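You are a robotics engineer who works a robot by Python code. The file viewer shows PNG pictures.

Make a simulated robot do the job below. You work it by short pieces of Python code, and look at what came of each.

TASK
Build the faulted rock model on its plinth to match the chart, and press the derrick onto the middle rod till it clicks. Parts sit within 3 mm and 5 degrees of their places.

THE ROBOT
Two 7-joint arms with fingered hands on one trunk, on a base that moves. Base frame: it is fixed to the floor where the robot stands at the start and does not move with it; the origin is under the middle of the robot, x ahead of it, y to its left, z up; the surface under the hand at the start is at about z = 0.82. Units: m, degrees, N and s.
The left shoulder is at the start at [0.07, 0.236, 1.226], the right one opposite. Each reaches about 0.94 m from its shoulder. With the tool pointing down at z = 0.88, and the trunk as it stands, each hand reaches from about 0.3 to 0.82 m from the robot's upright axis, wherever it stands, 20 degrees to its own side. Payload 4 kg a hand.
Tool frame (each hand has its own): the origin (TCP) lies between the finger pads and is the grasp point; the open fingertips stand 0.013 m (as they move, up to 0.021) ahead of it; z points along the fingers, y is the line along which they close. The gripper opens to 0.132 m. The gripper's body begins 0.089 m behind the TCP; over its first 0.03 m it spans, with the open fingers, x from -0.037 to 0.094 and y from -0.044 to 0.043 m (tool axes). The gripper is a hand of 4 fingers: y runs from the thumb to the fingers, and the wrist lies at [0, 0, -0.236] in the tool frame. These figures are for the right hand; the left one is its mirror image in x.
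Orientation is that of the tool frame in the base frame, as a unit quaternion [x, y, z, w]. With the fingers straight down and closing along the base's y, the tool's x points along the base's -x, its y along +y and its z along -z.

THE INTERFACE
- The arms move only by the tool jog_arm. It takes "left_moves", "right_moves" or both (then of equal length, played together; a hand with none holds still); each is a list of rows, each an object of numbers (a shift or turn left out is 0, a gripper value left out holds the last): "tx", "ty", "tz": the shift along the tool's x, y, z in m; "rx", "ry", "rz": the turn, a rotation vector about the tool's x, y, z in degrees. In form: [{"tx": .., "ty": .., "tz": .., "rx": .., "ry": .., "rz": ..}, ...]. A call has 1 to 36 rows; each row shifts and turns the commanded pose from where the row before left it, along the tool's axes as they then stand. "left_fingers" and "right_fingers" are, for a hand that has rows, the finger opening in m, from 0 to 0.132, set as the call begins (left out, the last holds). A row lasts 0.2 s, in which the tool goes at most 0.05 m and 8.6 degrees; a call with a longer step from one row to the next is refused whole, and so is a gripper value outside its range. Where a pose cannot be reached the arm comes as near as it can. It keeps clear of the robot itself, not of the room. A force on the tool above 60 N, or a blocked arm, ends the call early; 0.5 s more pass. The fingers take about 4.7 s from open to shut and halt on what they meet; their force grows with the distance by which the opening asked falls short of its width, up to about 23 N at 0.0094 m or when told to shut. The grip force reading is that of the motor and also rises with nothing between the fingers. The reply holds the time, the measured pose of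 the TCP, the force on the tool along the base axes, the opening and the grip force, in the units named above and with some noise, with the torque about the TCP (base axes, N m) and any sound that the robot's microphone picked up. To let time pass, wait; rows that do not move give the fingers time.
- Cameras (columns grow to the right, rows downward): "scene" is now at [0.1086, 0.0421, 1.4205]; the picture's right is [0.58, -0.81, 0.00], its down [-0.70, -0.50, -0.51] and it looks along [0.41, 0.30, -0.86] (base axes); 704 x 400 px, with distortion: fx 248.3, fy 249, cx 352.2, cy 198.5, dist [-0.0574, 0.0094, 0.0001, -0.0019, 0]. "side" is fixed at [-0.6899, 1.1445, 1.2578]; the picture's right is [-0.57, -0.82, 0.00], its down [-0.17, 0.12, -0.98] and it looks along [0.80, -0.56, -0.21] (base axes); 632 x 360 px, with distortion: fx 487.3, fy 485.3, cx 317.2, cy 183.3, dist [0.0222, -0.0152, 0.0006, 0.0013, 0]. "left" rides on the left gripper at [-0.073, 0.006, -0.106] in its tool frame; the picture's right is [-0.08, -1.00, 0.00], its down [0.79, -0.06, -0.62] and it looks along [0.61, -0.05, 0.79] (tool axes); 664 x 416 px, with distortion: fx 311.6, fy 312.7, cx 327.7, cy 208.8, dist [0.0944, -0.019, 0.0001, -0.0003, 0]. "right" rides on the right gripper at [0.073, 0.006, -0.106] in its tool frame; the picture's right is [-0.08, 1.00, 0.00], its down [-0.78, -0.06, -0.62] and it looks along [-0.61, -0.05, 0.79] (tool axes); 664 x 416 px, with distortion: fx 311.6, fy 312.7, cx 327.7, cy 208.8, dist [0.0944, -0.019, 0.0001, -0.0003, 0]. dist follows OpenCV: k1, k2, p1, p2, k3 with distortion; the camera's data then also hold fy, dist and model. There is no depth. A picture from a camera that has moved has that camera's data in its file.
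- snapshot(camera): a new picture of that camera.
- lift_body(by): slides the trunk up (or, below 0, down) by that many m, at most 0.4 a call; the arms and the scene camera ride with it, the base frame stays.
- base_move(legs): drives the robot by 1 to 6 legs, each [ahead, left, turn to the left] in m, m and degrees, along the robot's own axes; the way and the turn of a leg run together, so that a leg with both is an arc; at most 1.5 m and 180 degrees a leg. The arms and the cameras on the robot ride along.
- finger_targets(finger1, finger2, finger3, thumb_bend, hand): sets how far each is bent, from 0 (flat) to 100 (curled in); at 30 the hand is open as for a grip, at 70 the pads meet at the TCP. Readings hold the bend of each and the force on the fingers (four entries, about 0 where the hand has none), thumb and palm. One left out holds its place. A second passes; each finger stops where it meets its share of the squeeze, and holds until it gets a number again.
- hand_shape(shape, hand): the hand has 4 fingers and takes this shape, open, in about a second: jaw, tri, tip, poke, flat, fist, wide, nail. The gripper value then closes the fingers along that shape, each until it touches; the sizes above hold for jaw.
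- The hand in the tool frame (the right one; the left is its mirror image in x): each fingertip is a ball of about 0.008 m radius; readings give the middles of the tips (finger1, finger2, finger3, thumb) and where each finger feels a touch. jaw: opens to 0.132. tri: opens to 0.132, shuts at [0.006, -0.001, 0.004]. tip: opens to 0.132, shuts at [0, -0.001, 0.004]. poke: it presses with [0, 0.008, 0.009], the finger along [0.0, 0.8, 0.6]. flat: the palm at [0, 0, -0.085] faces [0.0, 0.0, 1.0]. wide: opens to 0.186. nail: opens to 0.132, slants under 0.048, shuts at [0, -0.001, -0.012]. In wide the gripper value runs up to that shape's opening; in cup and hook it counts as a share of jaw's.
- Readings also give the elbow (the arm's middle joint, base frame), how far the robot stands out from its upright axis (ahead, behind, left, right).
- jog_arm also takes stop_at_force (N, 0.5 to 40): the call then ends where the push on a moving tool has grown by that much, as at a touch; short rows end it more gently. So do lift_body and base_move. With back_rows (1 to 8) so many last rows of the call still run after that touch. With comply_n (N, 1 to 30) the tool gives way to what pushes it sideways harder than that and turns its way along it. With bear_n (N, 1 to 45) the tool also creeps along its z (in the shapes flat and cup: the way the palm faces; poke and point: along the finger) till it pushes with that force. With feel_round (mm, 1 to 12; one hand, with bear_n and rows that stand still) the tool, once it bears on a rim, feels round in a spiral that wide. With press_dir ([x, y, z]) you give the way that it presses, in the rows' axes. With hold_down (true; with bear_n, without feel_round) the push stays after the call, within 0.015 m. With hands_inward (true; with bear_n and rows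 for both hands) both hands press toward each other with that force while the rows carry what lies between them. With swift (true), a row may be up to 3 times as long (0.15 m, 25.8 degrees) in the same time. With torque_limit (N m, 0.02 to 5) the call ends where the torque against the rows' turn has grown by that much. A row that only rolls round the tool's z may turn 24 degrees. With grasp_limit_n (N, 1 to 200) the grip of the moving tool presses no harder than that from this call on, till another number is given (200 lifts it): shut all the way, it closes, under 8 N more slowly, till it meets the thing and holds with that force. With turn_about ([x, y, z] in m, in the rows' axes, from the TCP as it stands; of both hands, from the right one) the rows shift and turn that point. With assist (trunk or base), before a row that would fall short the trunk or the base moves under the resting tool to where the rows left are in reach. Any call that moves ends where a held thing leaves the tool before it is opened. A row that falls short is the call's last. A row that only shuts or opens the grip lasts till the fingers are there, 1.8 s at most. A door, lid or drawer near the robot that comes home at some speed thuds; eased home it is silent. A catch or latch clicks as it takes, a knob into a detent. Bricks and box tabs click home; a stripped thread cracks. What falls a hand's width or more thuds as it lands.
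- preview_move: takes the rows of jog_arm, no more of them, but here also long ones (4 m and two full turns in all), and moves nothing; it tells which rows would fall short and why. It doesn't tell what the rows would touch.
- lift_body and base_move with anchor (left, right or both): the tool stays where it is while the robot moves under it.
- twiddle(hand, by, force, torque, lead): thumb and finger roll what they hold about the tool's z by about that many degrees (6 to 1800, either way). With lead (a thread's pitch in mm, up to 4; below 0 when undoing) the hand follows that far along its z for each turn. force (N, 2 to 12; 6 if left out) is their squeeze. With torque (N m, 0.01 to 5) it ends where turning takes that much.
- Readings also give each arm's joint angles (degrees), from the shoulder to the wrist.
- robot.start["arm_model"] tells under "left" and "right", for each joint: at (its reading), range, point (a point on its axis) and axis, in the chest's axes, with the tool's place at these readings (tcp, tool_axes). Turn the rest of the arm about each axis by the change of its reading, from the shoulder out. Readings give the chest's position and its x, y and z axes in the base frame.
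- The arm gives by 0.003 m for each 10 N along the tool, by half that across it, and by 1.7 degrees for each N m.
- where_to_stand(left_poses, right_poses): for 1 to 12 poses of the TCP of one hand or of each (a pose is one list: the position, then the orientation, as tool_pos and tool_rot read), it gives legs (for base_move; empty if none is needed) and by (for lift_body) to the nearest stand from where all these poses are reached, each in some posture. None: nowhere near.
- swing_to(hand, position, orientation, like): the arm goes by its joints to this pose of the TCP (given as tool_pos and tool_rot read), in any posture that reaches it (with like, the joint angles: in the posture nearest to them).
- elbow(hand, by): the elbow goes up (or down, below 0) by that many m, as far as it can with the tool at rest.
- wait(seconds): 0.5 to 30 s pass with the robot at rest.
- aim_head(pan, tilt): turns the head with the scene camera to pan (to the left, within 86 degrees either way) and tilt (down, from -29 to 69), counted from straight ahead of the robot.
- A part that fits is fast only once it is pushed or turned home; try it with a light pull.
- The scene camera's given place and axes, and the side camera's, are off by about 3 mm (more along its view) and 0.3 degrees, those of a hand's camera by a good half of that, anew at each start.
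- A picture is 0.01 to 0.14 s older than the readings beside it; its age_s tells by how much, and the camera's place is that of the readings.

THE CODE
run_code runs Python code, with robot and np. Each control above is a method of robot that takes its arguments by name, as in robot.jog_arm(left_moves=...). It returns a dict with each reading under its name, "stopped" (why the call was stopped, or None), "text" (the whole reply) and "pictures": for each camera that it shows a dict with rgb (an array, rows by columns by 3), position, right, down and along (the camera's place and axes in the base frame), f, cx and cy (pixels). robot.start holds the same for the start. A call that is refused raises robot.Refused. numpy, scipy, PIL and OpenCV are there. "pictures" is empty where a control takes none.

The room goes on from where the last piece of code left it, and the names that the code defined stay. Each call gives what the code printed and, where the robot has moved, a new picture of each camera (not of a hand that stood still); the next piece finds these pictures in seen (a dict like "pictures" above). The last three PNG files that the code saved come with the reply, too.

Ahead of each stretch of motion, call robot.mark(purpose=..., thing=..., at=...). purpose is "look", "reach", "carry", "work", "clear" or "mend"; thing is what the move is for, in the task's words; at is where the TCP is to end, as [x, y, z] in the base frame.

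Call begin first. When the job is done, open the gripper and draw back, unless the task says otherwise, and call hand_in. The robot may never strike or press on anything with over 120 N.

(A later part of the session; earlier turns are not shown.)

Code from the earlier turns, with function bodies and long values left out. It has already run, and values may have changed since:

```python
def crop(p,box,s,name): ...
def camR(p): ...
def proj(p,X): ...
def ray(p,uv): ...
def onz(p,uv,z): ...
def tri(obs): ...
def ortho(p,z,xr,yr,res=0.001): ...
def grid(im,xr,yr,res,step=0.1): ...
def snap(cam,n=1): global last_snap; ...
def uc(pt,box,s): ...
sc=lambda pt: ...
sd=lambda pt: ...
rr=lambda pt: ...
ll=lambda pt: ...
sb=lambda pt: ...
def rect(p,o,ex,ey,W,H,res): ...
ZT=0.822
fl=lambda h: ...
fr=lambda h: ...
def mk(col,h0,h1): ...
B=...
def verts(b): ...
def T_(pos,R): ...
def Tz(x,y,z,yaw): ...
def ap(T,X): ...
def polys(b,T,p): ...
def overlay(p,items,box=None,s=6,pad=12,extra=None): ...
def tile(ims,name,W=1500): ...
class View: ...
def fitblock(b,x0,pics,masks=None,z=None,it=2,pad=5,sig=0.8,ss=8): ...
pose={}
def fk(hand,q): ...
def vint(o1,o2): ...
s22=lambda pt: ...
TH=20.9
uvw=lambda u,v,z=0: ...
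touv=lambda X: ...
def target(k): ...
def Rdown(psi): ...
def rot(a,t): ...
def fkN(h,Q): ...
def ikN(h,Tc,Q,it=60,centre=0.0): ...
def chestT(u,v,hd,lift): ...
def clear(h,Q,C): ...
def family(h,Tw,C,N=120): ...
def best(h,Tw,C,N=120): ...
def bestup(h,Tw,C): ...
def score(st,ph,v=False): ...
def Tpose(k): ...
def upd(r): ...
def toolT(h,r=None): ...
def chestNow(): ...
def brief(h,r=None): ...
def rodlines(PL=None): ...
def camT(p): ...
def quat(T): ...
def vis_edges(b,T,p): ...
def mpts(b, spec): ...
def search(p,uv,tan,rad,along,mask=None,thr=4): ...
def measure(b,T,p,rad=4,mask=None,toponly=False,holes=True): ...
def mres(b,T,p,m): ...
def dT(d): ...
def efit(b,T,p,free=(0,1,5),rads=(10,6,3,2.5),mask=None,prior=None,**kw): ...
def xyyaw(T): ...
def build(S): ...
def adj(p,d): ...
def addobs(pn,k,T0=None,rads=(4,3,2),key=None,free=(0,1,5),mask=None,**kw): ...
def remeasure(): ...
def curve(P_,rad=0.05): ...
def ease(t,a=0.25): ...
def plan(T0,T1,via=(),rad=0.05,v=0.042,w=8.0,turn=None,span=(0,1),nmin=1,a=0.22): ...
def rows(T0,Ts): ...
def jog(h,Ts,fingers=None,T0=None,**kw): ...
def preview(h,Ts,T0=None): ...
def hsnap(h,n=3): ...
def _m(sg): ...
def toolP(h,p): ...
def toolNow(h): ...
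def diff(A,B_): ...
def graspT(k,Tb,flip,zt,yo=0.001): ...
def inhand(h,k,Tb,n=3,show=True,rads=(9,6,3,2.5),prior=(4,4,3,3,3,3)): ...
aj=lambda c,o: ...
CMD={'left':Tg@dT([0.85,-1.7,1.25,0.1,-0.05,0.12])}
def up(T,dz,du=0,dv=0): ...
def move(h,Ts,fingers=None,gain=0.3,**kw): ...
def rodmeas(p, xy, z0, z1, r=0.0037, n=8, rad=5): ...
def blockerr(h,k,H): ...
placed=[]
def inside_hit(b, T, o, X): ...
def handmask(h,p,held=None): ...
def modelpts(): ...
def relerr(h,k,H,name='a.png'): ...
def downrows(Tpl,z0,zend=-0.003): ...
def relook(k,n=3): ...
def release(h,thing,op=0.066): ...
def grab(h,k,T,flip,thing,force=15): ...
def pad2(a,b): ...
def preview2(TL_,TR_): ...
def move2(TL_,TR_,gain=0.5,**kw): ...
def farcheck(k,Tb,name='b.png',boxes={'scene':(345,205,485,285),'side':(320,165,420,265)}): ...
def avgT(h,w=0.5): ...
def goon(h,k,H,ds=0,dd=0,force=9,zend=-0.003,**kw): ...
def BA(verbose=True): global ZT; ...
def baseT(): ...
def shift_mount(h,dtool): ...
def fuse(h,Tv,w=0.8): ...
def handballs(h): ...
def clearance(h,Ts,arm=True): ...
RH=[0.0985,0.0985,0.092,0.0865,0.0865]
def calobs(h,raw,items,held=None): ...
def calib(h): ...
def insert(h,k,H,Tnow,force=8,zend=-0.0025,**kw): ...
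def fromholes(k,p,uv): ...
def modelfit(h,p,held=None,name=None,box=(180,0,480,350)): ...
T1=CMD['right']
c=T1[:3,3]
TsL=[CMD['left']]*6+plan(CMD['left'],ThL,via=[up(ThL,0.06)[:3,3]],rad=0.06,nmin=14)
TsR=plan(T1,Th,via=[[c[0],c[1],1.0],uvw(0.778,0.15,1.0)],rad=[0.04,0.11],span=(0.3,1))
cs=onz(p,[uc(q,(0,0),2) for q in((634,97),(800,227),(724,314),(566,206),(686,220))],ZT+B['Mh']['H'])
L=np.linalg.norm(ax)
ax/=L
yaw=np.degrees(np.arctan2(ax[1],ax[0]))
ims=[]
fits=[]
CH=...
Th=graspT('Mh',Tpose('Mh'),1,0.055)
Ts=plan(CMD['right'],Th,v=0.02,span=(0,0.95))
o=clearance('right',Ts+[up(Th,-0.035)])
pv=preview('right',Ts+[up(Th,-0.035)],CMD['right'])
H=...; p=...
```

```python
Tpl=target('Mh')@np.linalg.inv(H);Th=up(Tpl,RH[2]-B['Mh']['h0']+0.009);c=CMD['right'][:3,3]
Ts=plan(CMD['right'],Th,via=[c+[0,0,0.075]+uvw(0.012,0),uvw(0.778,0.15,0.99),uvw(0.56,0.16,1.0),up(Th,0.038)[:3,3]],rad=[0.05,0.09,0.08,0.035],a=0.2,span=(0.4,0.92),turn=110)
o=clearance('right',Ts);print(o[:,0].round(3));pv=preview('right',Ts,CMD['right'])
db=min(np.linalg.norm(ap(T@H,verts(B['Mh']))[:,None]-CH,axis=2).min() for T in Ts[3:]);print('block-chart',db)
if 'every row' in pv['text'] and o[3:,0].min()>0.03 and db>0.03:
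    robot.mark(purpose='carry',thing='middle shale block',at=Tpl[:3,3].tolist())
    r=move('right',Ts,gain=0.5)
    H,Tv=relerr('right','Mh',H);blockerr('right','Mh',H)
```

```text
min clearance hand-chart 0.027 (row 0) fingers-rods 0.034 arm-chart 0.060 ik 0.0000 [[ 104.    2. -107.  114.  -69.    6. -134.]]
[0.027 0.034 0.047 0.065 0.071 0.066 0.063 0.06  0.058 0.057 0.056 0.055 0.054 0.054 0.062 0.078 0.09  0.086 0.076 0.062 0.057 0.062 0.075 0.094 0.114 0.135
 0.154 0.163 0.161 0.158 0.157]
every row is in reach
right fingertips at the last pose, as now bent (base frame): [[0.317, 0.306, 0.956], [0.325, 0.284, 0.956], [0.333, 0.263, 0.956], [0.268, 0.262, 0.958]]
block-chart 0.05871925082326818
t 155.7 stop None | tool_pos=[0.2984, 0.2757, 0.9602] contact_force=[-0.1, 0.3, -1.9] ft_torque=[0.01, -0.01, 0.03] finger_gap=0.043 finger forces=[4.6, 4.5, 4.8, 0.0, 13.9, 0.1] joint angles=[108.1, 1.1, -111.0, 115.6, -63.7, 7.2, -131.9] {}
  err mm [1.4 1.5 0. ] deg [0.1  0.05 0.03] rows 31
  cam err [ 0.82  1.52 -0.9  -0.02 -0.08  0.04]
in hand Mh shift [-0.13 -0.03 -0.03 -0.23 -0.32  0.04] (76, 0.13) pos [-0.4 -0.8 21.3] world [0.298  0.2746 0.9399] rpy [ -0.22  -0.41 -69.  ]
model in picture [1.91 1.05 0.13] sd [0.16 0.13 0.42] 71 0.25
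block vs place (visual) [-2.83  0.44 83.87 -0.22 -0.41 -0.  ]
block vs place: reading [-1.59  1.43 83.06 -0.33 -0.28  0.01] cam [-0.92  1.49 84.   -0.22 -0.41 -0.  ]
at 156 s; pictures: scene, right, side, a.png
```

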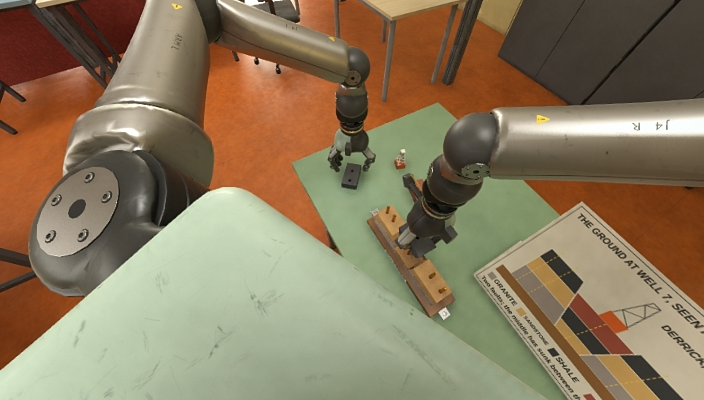

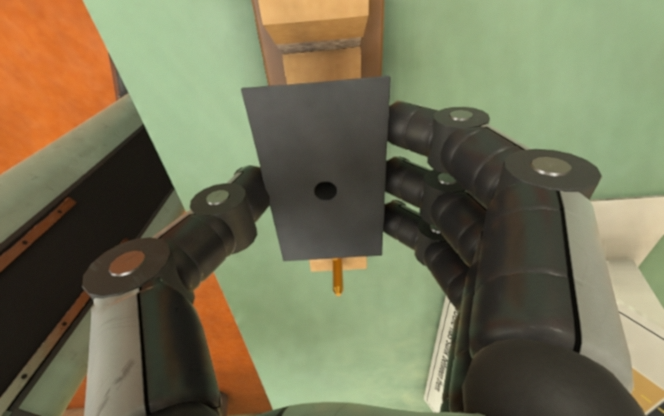

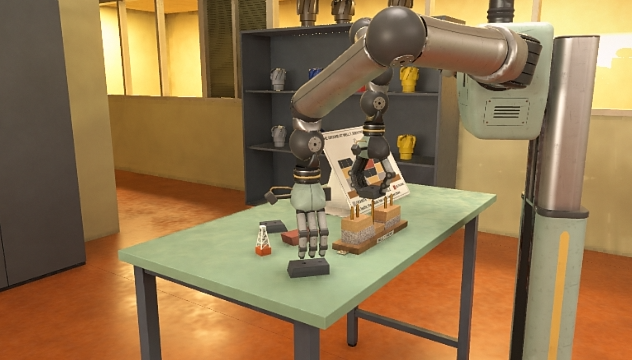

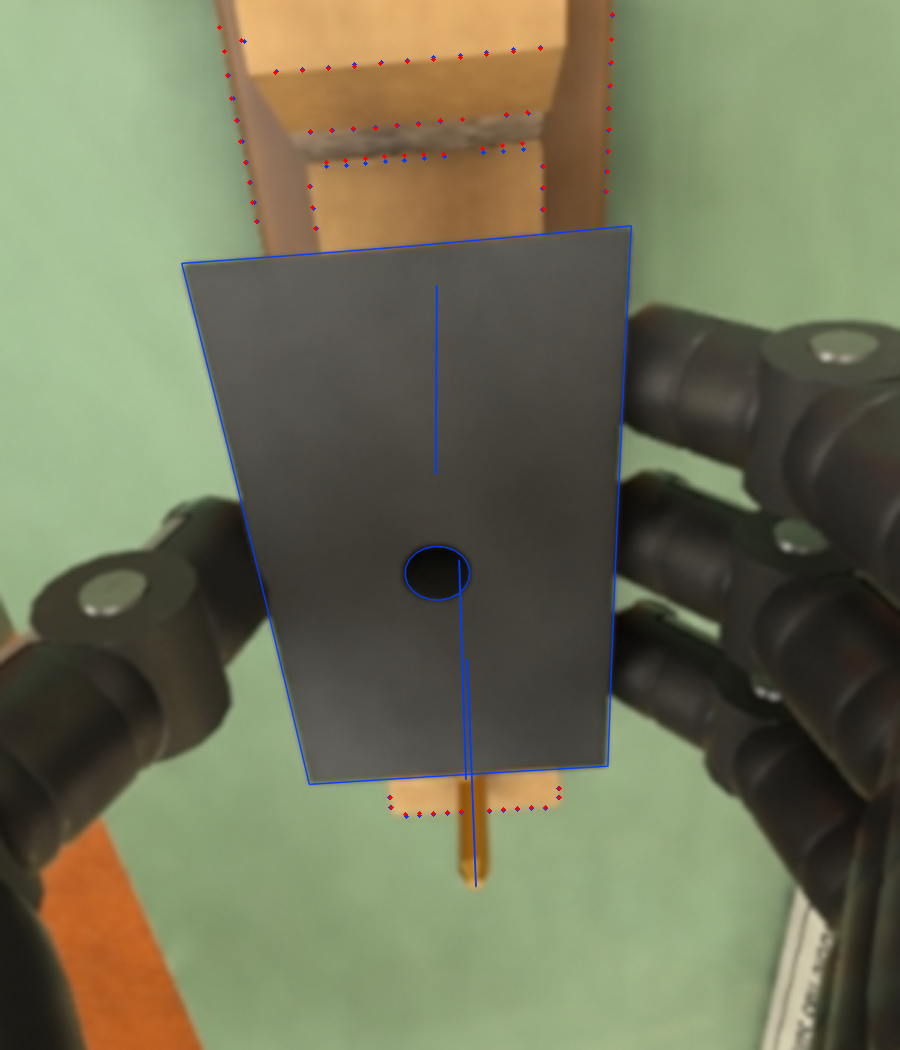

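```python
e=insert('right','Mh',H,fuse('right',Tv,0.6),force=8,comply_n=3)
H,Tv=relerr('right','Mh',H)
```

```text
t 160.5 stop None | tool_pos=[0.2991, 0.2718, 0.8762] contact_force=[1.0, -0.8, 4.9] ft_torque=[-0.01, -0.05, 0.0] finger_gap=0.043 finger forces=[4.7, 4.6, 5.1, 0.0, 14.5, 0.0] joint angles=[98.9, -1.8, -119.0, 110.6, -59.3, -2.4, -135.2] {}
  err mm [-2.2  0.8 -1.6] deg [-0.04 -0.02 -0.01] rows 23
block vs place: reading [ 2.21  0.83 -0.94  0.04 -0.02  0.01] cam [ 0.82  1.25 -0.97 -0.08 -0.04  0.09]
in hand Mh shift [-0.53  0.14  0.91  0.5  -1.22  0.19] (67, 0.21) pos [ 0.2 -0.7 20.3] world [0.2984 0.2734 0.8558] rpy [  0.41  -1.26 -68.73]
model in picture [ 1.81  1.33 -1.88] sd [0.09 0.08 0.23] 112 0.23
block vs place (visual) [-1.52  0.06  1.82  0.42 -1.26  0.28]
at 161 s; pictures: scene, right, side, a.png
```

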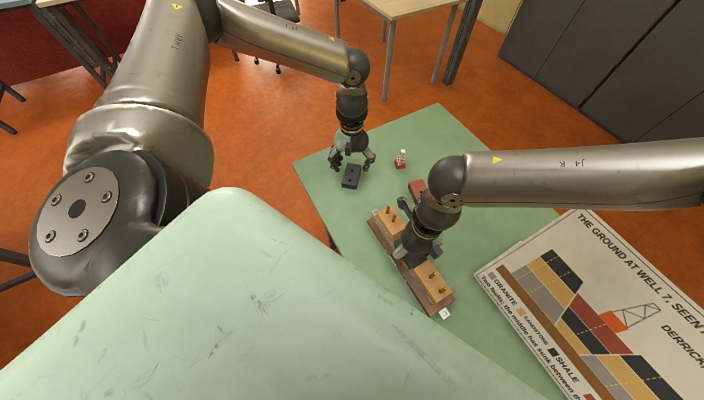

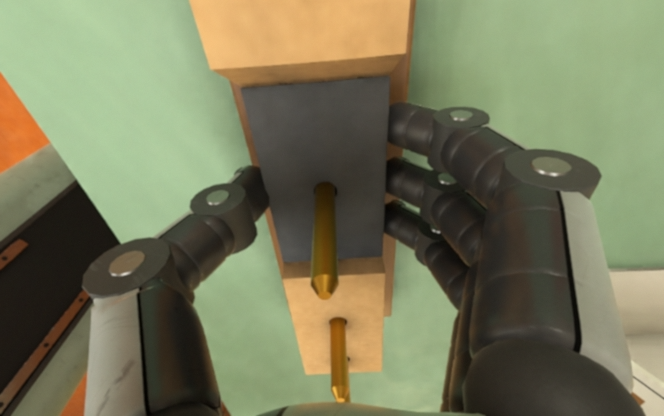

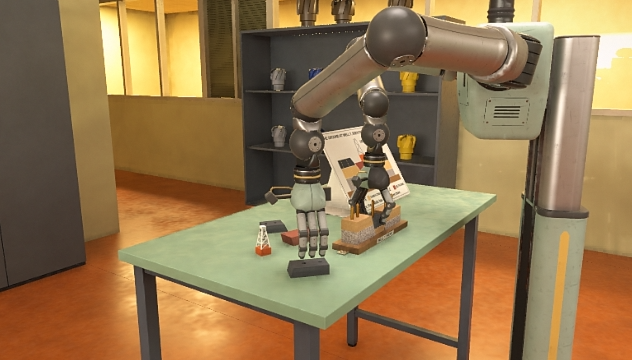

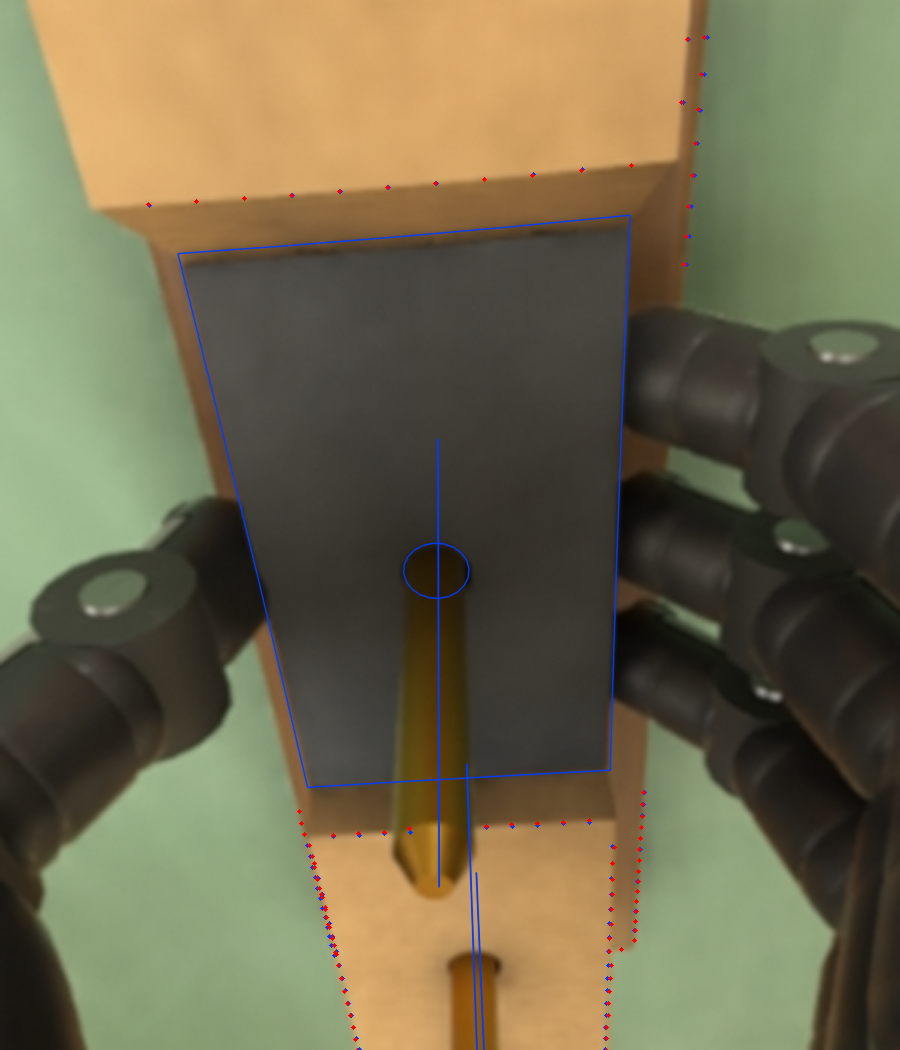

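```python
placed.append('Mh')
CMD['right']=up(avgT('right'),-0.0015);T1=CMD['right'];c=T1[:3,3]
Tpk=T_(uvw(0.55,-0.13,1.15),Rdown(TH+315))
Ts=plan(T1,Tpk,via=[[c[0],c[1],1.01]],rad=0.05,span=(0.3,1))
o=clearance('right',Ts);pv=preview('right',Ts,T1)
if 'every row' in pv['text'] and o[:,0].min()>0.04:
    release('right','middle shale block')
    robot.mark(purpose='clear',thing='middle shale block',at=Tpk[:3,3].tolist())
    r=move('right',Ts,gain=0.5)
    raw,p=hsnap('left');T,d,q=efit(B['Rh'],Tpose('Rh'),p,prior=(8,8,8));print(d,q)
    if np.abs(d).max()<5 and q[0]>50 and q[1]<0.8: H=grab('left','Rh',T,0,'right shale block',force=14)
```

```text
min clearance hand-chart 0.069 (row 12) fingers-rods 0.025 arm-chart 0.141 ik 0.0060 [[ 142.   55. -121.  128.  -84.   31. -133.]]
every row is in reach
right fingertips at the last pose, as now bent (base frame): [[0.596, 0.083, 1.143], [0.586, 0.062, 1.143], [0.576, 0.041, 1.143], [0.53, 0.087, 1.145]]
t 162.7 stop None | tool_pos=[0.2989, 0.2721, 0.8765] contact_force=[0.1, 0.1, -0.2] ft_torque=[-0.02, 0.01, -0.03] finger_gap=0.0652 finger forces=[0.0, 0.0, 0.0, 0.1, 0.1, 0.1] joint angles=[99.0, -1.8, -119.0, 110.6, -59.3, -2.3, -135.2] {}
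t 166.2 stop None | tool_pos=[0.5582, 0.0728, 1.1481] contact_force=[0.2, 0.0, 0.5] ft_torque=[0.03, -0.02, -0.04] finger_gap=0.0656 finger forces=[0.0, 0.0, 0.0, 0.1, 0.1, 0.1] joint angles=[150.0, 53.7, -129.9, 129.8, -78.5, 31.8, -132.6] {}
  err mm [-2.6 -1.   1.9] deg [ 0.29  0.19 -0.11] rows 15
  cam err [-1.69  0.5   1.38  0.13  0.16 -0.06]
[-0.2199  0.2588  0.      0.      0.     -0.1863] (106, 0.2)
t 168.7 stop None | tool_pos=[0.1885, 0.5601, 0.8398] contact_force=[-0.9, 0.7, 0.0] ft_torque=[-0.03, 0.03, -0.02] finger_gap=0.0654 finger forces=[0.0, 0.1, 0.0, 0.1, 0.0, 0.0] joint angles=[94.1, 50.7, -123.1, 99.9, -59.9, -2.4, -108.9] {}
  err mm [ 1.  -0.7  0.4] deg [ 0.16 -0.03 -0.25] rows 8
  cam err [ 1.23 -0.1   0.85  0.17  0.1  -0.31]
t 170.6 stop None | tool_pos=[0.1885, 0.56, 0.8395] contact_force=[0.4, 0.2, 0.3] ft_torque=[-0.03, 0.06, -0.01] finger_gap=0.043 finger forces=[4.3, 4.5, 4.6, 0.0, 13.2, 0.0] joint angles=[94.1, 50.6, -123.1, 99.9, -59.9, -2.4, -108.8] {}
[[-0.0234, 0.0238, 0.0047], [-0.0004, 0.0246, 0.0053], [0.0226, 0.0236, 0.0042], [0.0008, -0.0244, 0.0038]]
in hand Rh shift [-1.55 -0.24  1.18  0.23 -0.16 -0.06] (108, 0.12) pos [ 8.1 -0.8 18.8] world [0.1856 0.5522 0.8204] rpy [   0.34   -0.28 -110.64]
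at 171 s; pictures: scene, right, left, side, a.png
```

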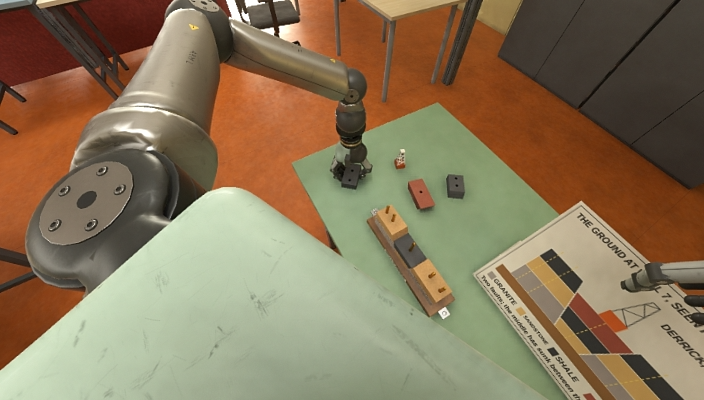

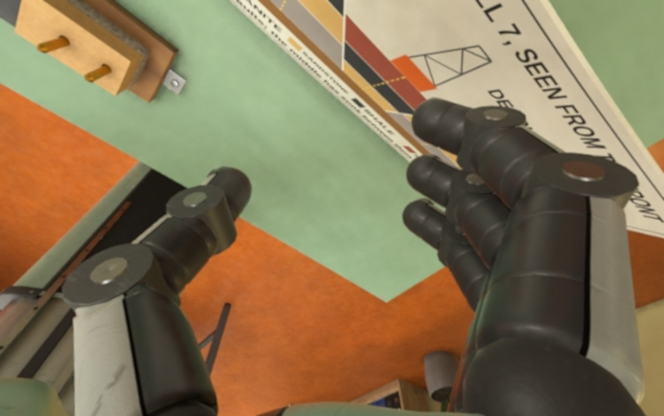

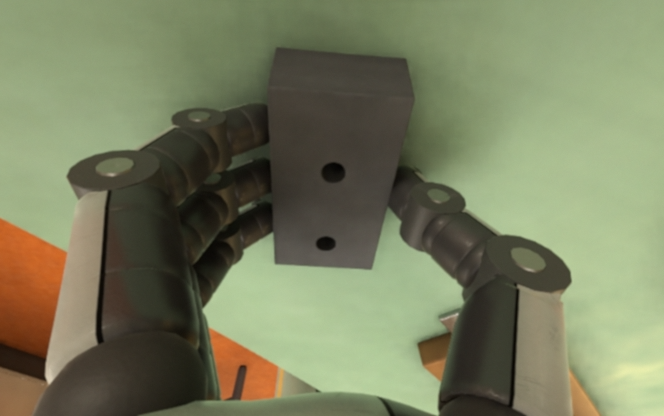

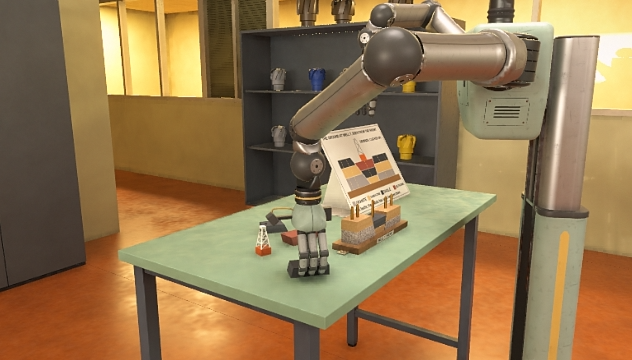

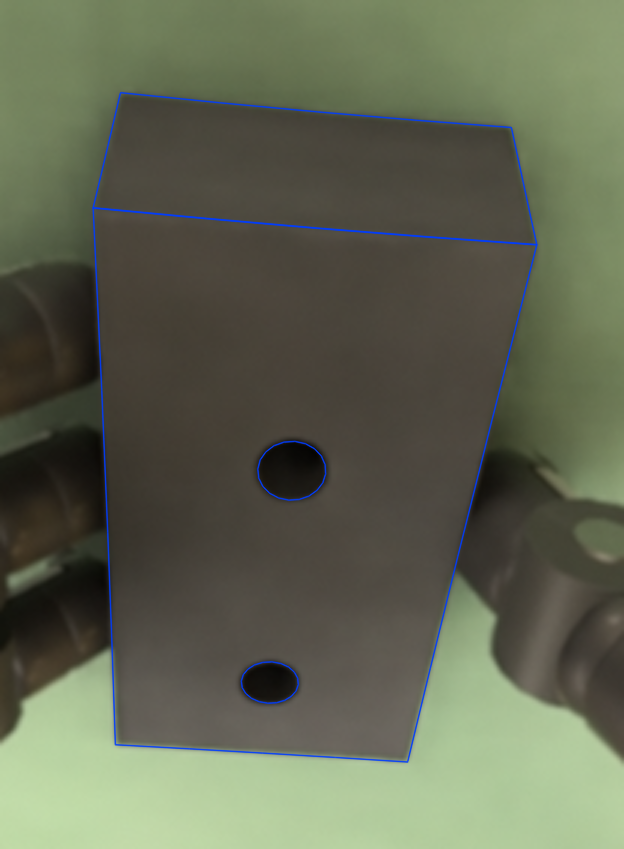

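```python
def blockrods(k,H,Ts):
    rods=np.concatenate([np.linspace(e[0],e[1],20) for e in rodlines()[:5]]);lo,hi=verts(B[k]).min(0),verts(B[k]).max(0);out=[]
    for T in Ts:
        q=ap(np.linalg.inv(T@H),rods);out.append(np.linalg.norm(np.maximum(0,np.maximum(lo-q,q-hi)),axis=1).min())
    print('block-rods',np.round(out,3));return np.array(out)
Tpl=target('Rh')@np.linalg.inv(H);Th=up(Tpl,RH[4]-B['Rh']['h0']+0.009);c=CMD['left'][:3,3]
Ts=plan(CMD['left'],Th,via=[[c[0],c[1],0.99],uvw(0.40,0.22,0.99),up(Th,0.033)[:3,3]],rad=[0.085,0.06,0.033],a=0.25,span=(0.15,0.8))
o=clearance('left',Ts);br=blockrods('Rh',H,Ts);pv=preview('left',Ts,CMD['left'])
if 'every row' in pv['text'] and br[:-3].min()>0.018:
    robot.mark(purpose='carry',thing='right shale block',at=Tpl[:3,3].tolist())
    r=move('left',Ts,gain=0.5)
    H,Tv=relerr('left','Rh',H);blockerr('left','Rh',H)
```

```text
min clearance hand-chart 0.128 (row 17) fingers-rods 0.034 arm-chart 0.178 ik 0.0000 [[  98.    3. -103.  120.  -75.    1.    2.]]
block-rods [0.146 0.146 0.146 0.145 0.137 0.114 0.082 0.052 0.035 0.035 0.034 0.034 0.039 0.038 0.041 0.026 0.013 0.009]
every row is in reach
left fingertips at the last pose, as now bent (base frame): [[0.291, 0.2, 0.947], [0.3, 0.179, 0.947], [0.308, 0.157, 0.946], [0.357, 0.2, 0.948]]
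t 175.3 stop None | tool_pos=[0.3268, 0.1913, 0.9517] contact_force=[-1.1, 0.1, -2.0] ft_torque=[0.02, -0.02, 0.01] finger_gap=0.0429 finger forces=[4.3, 4.9, 4.5, 0.1, 13.7, 0.0] joint angles=[104.8, 1.1, -108.8, 121.8, -66.7, 3.2, 3.9] {}
  err mm [-2.5  0.8  0.7] deg [0.01 0.04 0.12] rows 18
  cam err [-1.62  0.96  0.08  0.13  0.23  0.12]
in hand Rh shift [-0.12  0.02 -0.27 -0.14  0.74 -0.01] (113, 0.09) pos [ 8.  -0.8 19.1] world [0.3305 0.1832 0.9332] rpy [ -0.02   0.51 -69.13]
model in picture [0.5  0.4  0.74] sd [0.22 0.19 0.93] 36 0.33
block vs place (visual) [-2.15 -1.31 45.09 -0.02  0.51 -0.13]
block vs place: reading [-2.55 -0.81 45.22 -0.14  0.7  -0.13] cam [-1.65 -0.91 45.83 -0.02  0.51 -0.13]
at 175 s; pictures: scene, left, side, a.png
```

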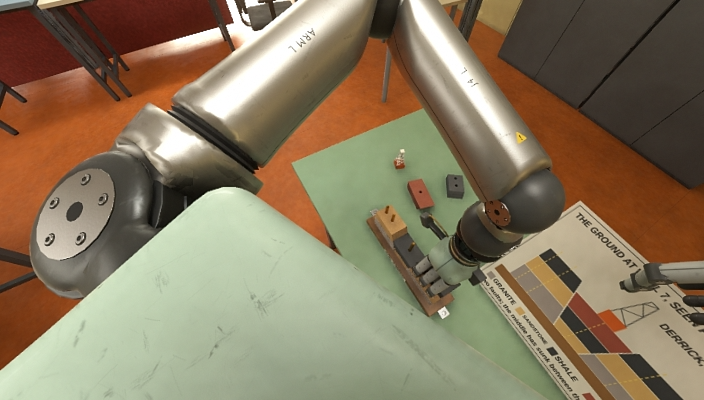

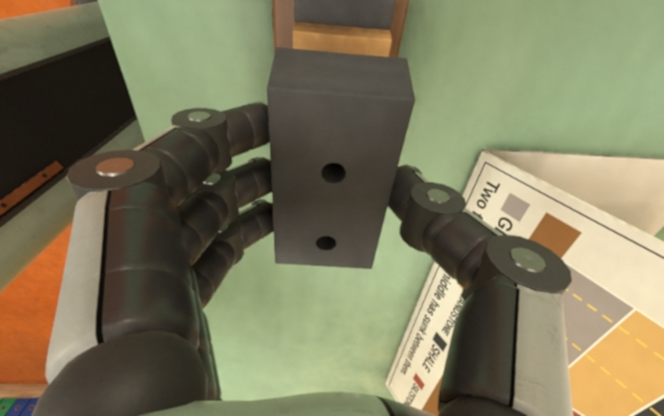

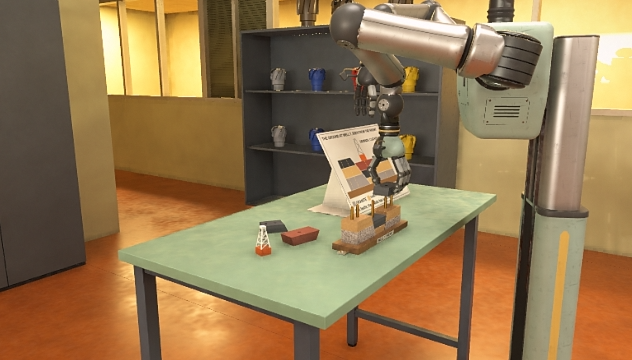

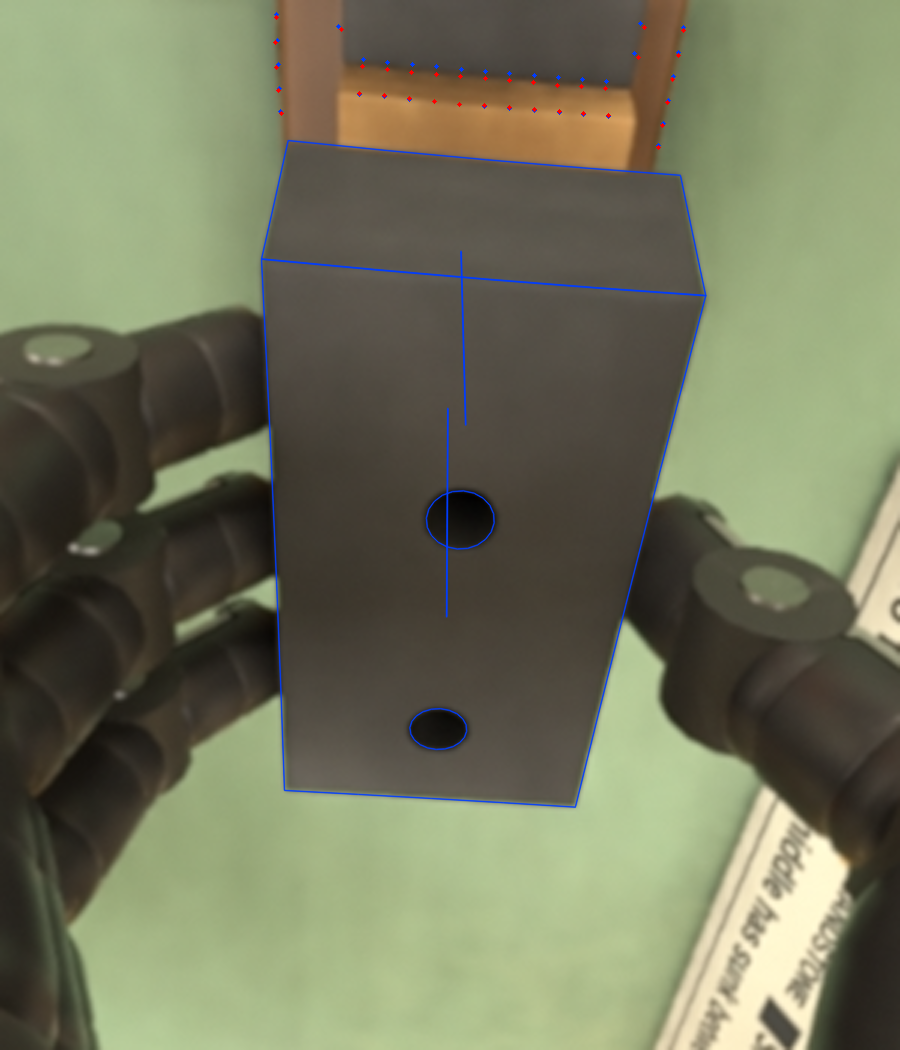

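```python
e=insert('left','Rh',H,fuse('left',Tv,0.6),force=8,comply_n=3)
H,Tv=relerr('left','Rh',H)
```

```text
t 178.8 stop None | tool_pos=[0.3277, 0.1902, 0.9066] contact_force=[1.6, -1.8, 3.6] ft_torque=[-0.06, -0.02, 0.01] finger_gap=0.0429 finger forces=[4.1, 4.6, 4.5, 0.0, 14.9, 0.0] joint angles=[99.6, -0.7, -113.5, 118.4, -64.6, -2.4, 1.5] {}
  err mm [-0.9  0.3 -2.7] deg [-0.17 -0.54  0.19] rows 16
block vs place: reading [-1.15 -0.38  0.14 -0.16  0.54 -0.2 ] cam [ 1.14  0.2   0.27 -0.03  0.48 -0.17]
in hand Rh shift [ 0.26  0.26  0.62 -0.21 -0.75  0.03] (115, 0.13) pos [ 8.3 -1.  18.5] world [0.3329 0.1809 0.8883] rpy [ -0.24  -0.28 -69.14]
model in picture [2.04 0.65 0.1 ] sd [0.15 0.16 0.6 ] 29 0.12
block vs place (visual) [-0.63 -0.19  0.79 -0.24 -0.28 -0.14]
at 179 s; pictures: scene, left, side, a.png
```

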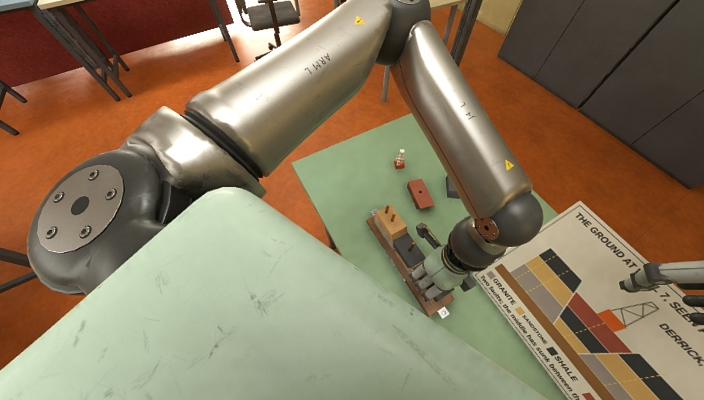

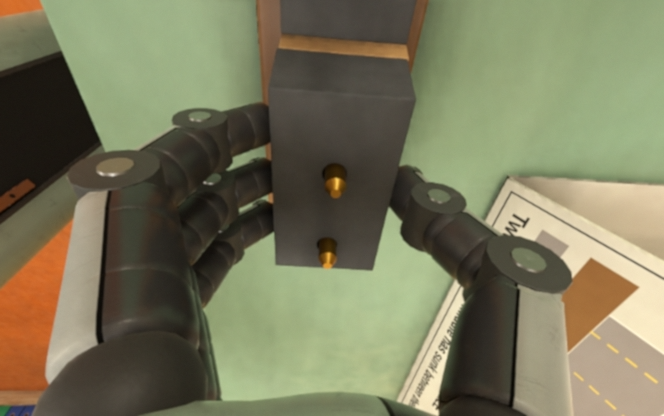

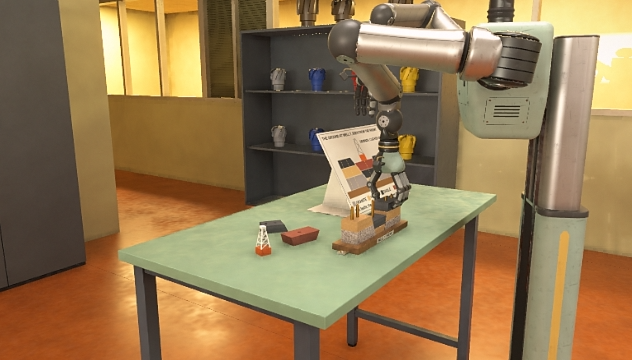

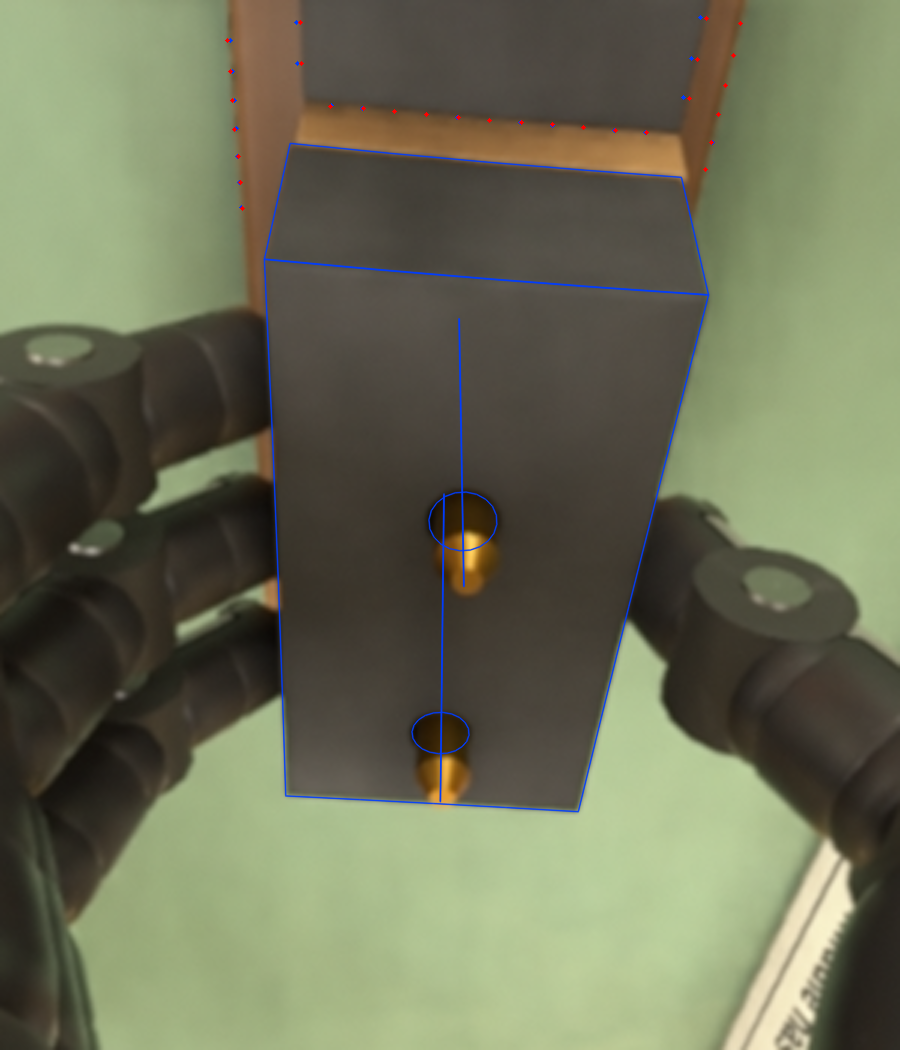

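```python
placed.append('Rh')
def handblocks(h,T,ks):
    hb=handballs(h);out={}
    for k in ks:
        lo,hi=verts(B[k]).min(0),verts(B[k]).max(0)+[0,0,0.05*(k=='D')];q=ap(np.linalg.inv(Tpose(k))@T,hb[:,:3]);out[k]=round(float((np.linalg.norm(np.maximum(0,np.maximum(lo-q,q-hi)),axis=1)-hb[:,3]).min()),3)
    return out
CMD['left']=up(avgT('left'),-0.0015);T1=CMD['left'];c=T1[:3,3]
Th=graspT('Lh',Tpose('Lh'),0,0.06)
Ts=plan(T1,Th,via=[[c[0],c[1],0.99],up(Th,0.09)[:3,3]],rad=[0.035,0.07],span=(0.25,0.9))
o=clearance('left',Ts);print(handblocks('left',up(Th,-0.04),('Mt','D')));pv=preview('left',Ts+[up(Th,-0.04)],T1)
if 'every row' in pv['text'] and o[:,0].min()>0.04 and o[:,1].min()>0.015:
    release('left','right shale block')
    robot.mark(purpose='reach',thing='left shale block',at=up(Th,-0.04)[:3,3].tolist())
    r=move('left',Ts,gain=0.6)
    raw,p=hsnap('left');T,d,q=efit(B['Lh'],Tpose('Lh'),p,prior=(8,8,8));print(d,q)
    if np.abs(d).max()<5 and q[0]>50 and q[1]<0.8: H=grab('left','Lh',T,0,'left shale block',force=14)
```

```text
min clearance hand-chart 0.108 (row 0) fingers-rods 0.028 arm-chart 0.133 ik 0.0000 [[  95.   -7. -137.   49.  -53.   33.  -86.]]
{'Mt': 0.026, 'D': 0.086}
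every row is in reach
left fingertips at the last pose, as now bent (base frame): [[0.487, 0.504, 0.833], [0.481, 0.482, 0.833], [0.475, 0.46, 0.833], [0.539, 0.466, 0.836]]
t 181.0 stop None | tool_pos=[0.3281, 0.1904, 0.9069] contact_force=[-0.3, -0.1, 0.2] ft_torque=[-0.01, 0.03, 0.0] finger_gap=0.0649 finger forces=[0.0, 0.0, 0.0, 0.0, 0.0, 0.1] joint angles=[99.7, -0.8, -113.4, 118.3, -64.7, -2.2, 1.5] {}
t 184.4 stop None | tool_pos=[0.5077, 0.476, 0.8793] contact_force=[-0.6, 0.1, -0.5] ft_torque=[-0.02, 0.05, 0.01] finger_gap=0.0655 finger forces=[0.1, 0.0, 0.0, 0.0, 0.0, 0.0] joint angles=[92.3, -5.5, -128.6, 46.2, -61.0, 27.8, -93.4] {}
  err mm [-1.5  2.2  0.9] deg [ 0.3   0.37 -0.1 ] rows 15
  cam err [-0.17  2.19  2.31  0.2   0.37 -0.13]
[ 0.3129  0.887   0.      0.      0.     -0.2259] (99, 0.15)
t 187.1 stop None | tool_pos=[0.5114, 0.4722, 0.84] contact_force=[0.0, -0.5, 0.4] ft_torque=[0.04, 0.02, 0.01] finger_gap=0.0655 finger forces=[0.0, 0.0, 0.1, 0.0, 0.1, 0.1] joint angles=[86.7, -8.2, -129.0, 39.2, -60.5, 26.2, -96.5] {}
  err mm [ 0.8 -1.5  0.2] deg [-0.02 -0.16  0.08] rows 7
  cam err [ 2.02 -0.72 -0.86  0.05  0.05  0.08]
t 188.8 stop None | tool_pos=[0.5106, 0.4725, 0.8402] contact_force=[-0.2, 0.1, -0.6] ft_torque=[0.04, 0.01, 0.01] finger_gap=0.0434 finger forces=[4.2, 4.1, 5.0, 0.0, 13.6, 0.0] joint angles=[86.6, -8.3, -129.0, 39.0, -60.5, 26.2, -96.5] {}
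[[-0.0227, 0.0242, 0.0047], [-0.0008, 0.0228, 0.0052], [0.023, 0.0223, 0.005], [0.0002, -0.0251, 0.0037]]
in hand Lh shift [-1.44  0.18  0.79 -0.13  0.46  0.45] (110, 0.2) pos [-7.1 -1.2 19.2] world [0.5135 0.478  0.8213] rpy [  -0.1     0.44 -105.61]
at 189 s; pictures: scene, left, side, a.png
```

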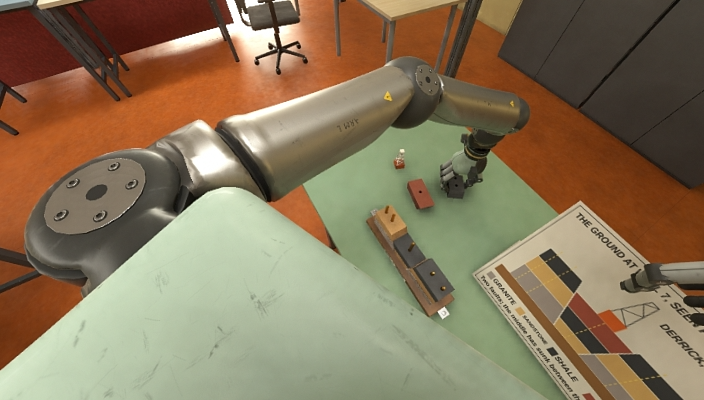

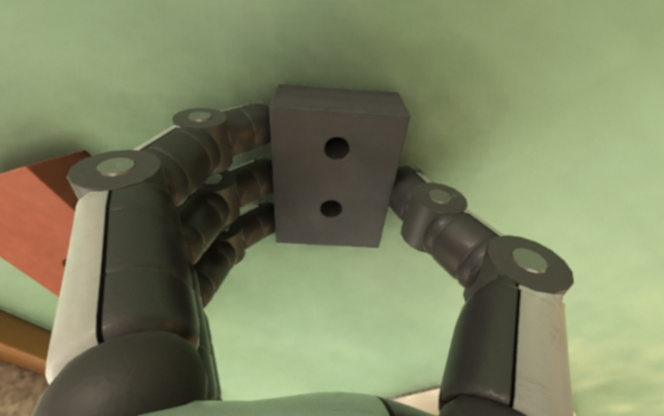

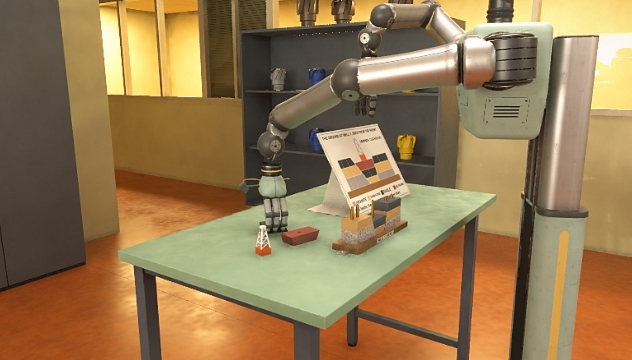

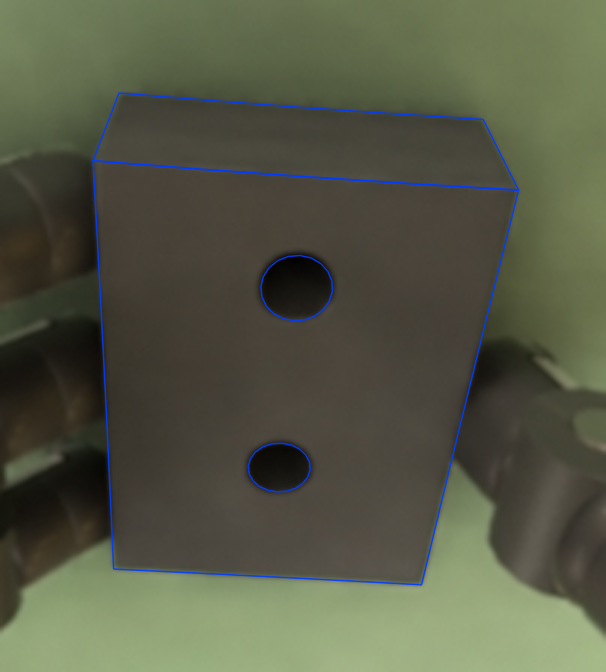

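```python
Tpl=target('Lh')@np.linalg.inv(H);Th=up(Tpl,RH[0]-B['Lh']['h0']+0.009);c=CMD['left'][:3,3]
Ts=plan(CMD['left'],Th,via=[[c[0],c[1],0.975],up(Th,0.033)[:3,3]],rad=[0.1,0.033],a=0.28,span=(0.15,0.8),v=0.038)
o=clearance('left',Ts);br=blockrods('Lh',H,Ts);pv=preview('left',Ts,CMD['left'])
if 'every row' in pv['text'] and br[:-3].min()>0.018 and o[:,1].min()>0.015:
    robot.mark(purpose='carry',thing='left shale block',at=Tpl[:3,3].tolist())
    r=move('left',Ts,gain=0.5)
    H,Tv=relerr('left','Lh',H);blockerr('left','Lh',H)
```

```text
min clearance hand-chart 0.172 (row 4) fingers-rods 0.033 arm-chart 0.166 ik 0.0000 [[  99.   35. -104.  127.  -78.    1.  -25.]]
block-rods [0.229 0.229 0.229 0.227 0.215 0.191 0.161 0.129 0.099 0.07  0.046 0.039 0.026 0.013 0.009]
every row is in reach
left fingertips at the last pose, as now bent (base frame): [[0.227, 0.37, 0.958], [0.236, 0.349, 0.958], [0.244, 0.327, 0.958], [0.292, 0.37, 0.96]]
t 192.9 stop None | tool_pos=[0.2632, 0.3588, 0.9646] contact_force=[-0.2, -0.2, -2.2] ft_torque=[0.0, 0.0, 0.01] finger_gap=0.0431 finger forces=[4.3, 4.3, 5.0, 0.0, 13.5, 0.0] joint angles=[107.5, 31.8, -114.6, 127.3, -68.5, 2.7, -22.5] {}
  err mm [ 0.7 -0.4  0.2] deg [ 0.03 -0.02 -0.07] rows 15
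  cam err [ 1.61  1.6   0.61  0.05  0.19 -0.19]
in hand Lh shift [ 0.28  0.   -0.37 -0.1  -0.36 -0.08] (112, 0.18) pos [-6.8 -1.2 19.6] world [0.2605 0.3638 0.9445] rpy [ -0.06  -0.55 -68.89]
model in picture [ 0.97 -1.66  0.49] sd [0.17 0.07 0.22] 163 0.12
block vs place (visual) [ 0.98  0.04 44.25 -0.06 -0.55  0.11]
block vs place: reading [ 0.98  0.43 45.19 -0.07 -0.34 -0.01] cam [ 1.95 -1.62 44.73 -0.06 -0.55  0.11]
at 193 s; pictures: scene, left, side, a.png
```

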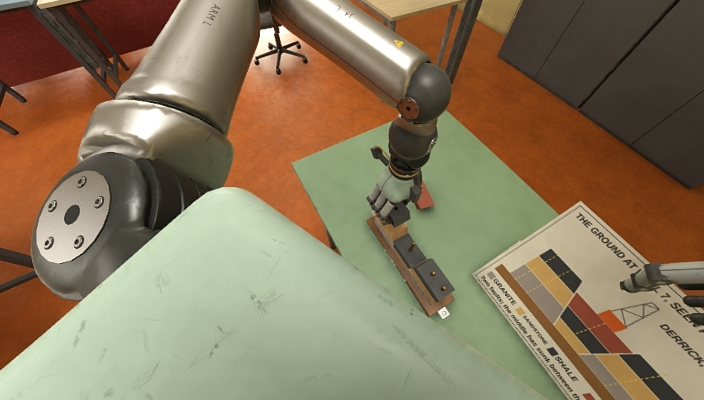

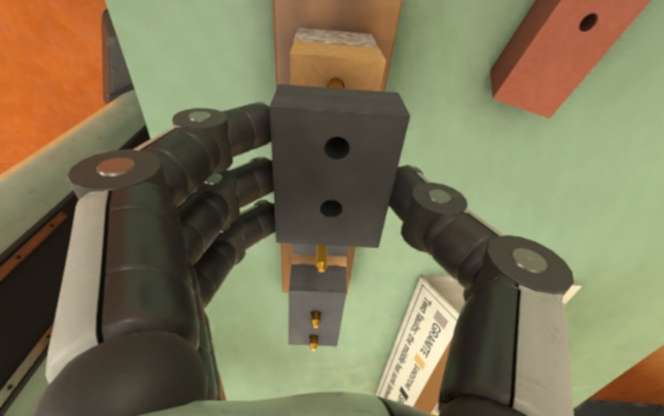

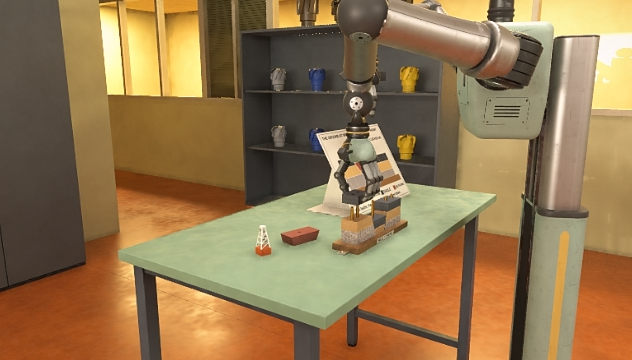

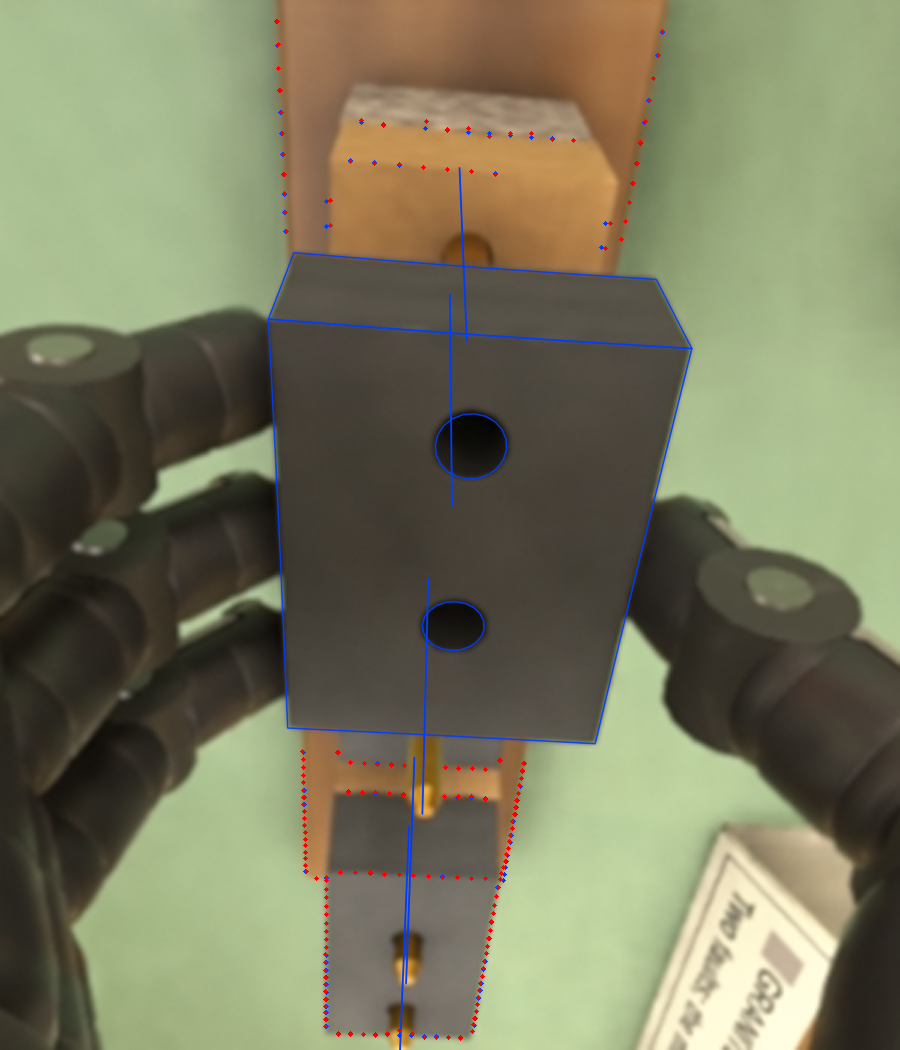

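```python
e=insert('left','Lh',H,fuse('left',Tv,0.8),force=8,comply_n=3)
H,Tv=relerr('left','Lh',H)
```

```text
t 196.3 stop None | tool_pos=[0.2646, 0.3579, 0.9196] contact_force=[0.0, -2.3, 4.6] ft_torque=[-0.03, 0.07, 0.04] finger_gap=0.0431 finger forces=[4.8, 4.7, 5.0, 0.0, 14.5, 0.0] joint angles=[101.8, 30.4, -117.5, 124.2, -66.3, -3.6, -24.6] {}
  err mm [ 2.2 -1.5 -2.7] deg [ 0.08 -0.05 -0.15] rows 16
block vs place: reading [2.19 1.45 0.24 0.08 0.05 0.15] cam [ 0.75  1.99  0.08  0.13 -0.07  0.04]
in hand Lh shift [-0.06 -0.05  0.53 -0.4   0.38  0.04] (107, 0.24) pos [-6.9 -1.1 19.1] world [0.2633 0.3663 0.9004] rpy [ -0.27   0.31 -68.92]
model in picture [-0.19  1.02  0.82] sd [0.09 0.08 0.17] 185 0.24
block vs place (visual) [ 0.88  0.91 -0.21 -0.27  0.31  0.08]
at 196 s; pictures: scene, left, side, a.png
```

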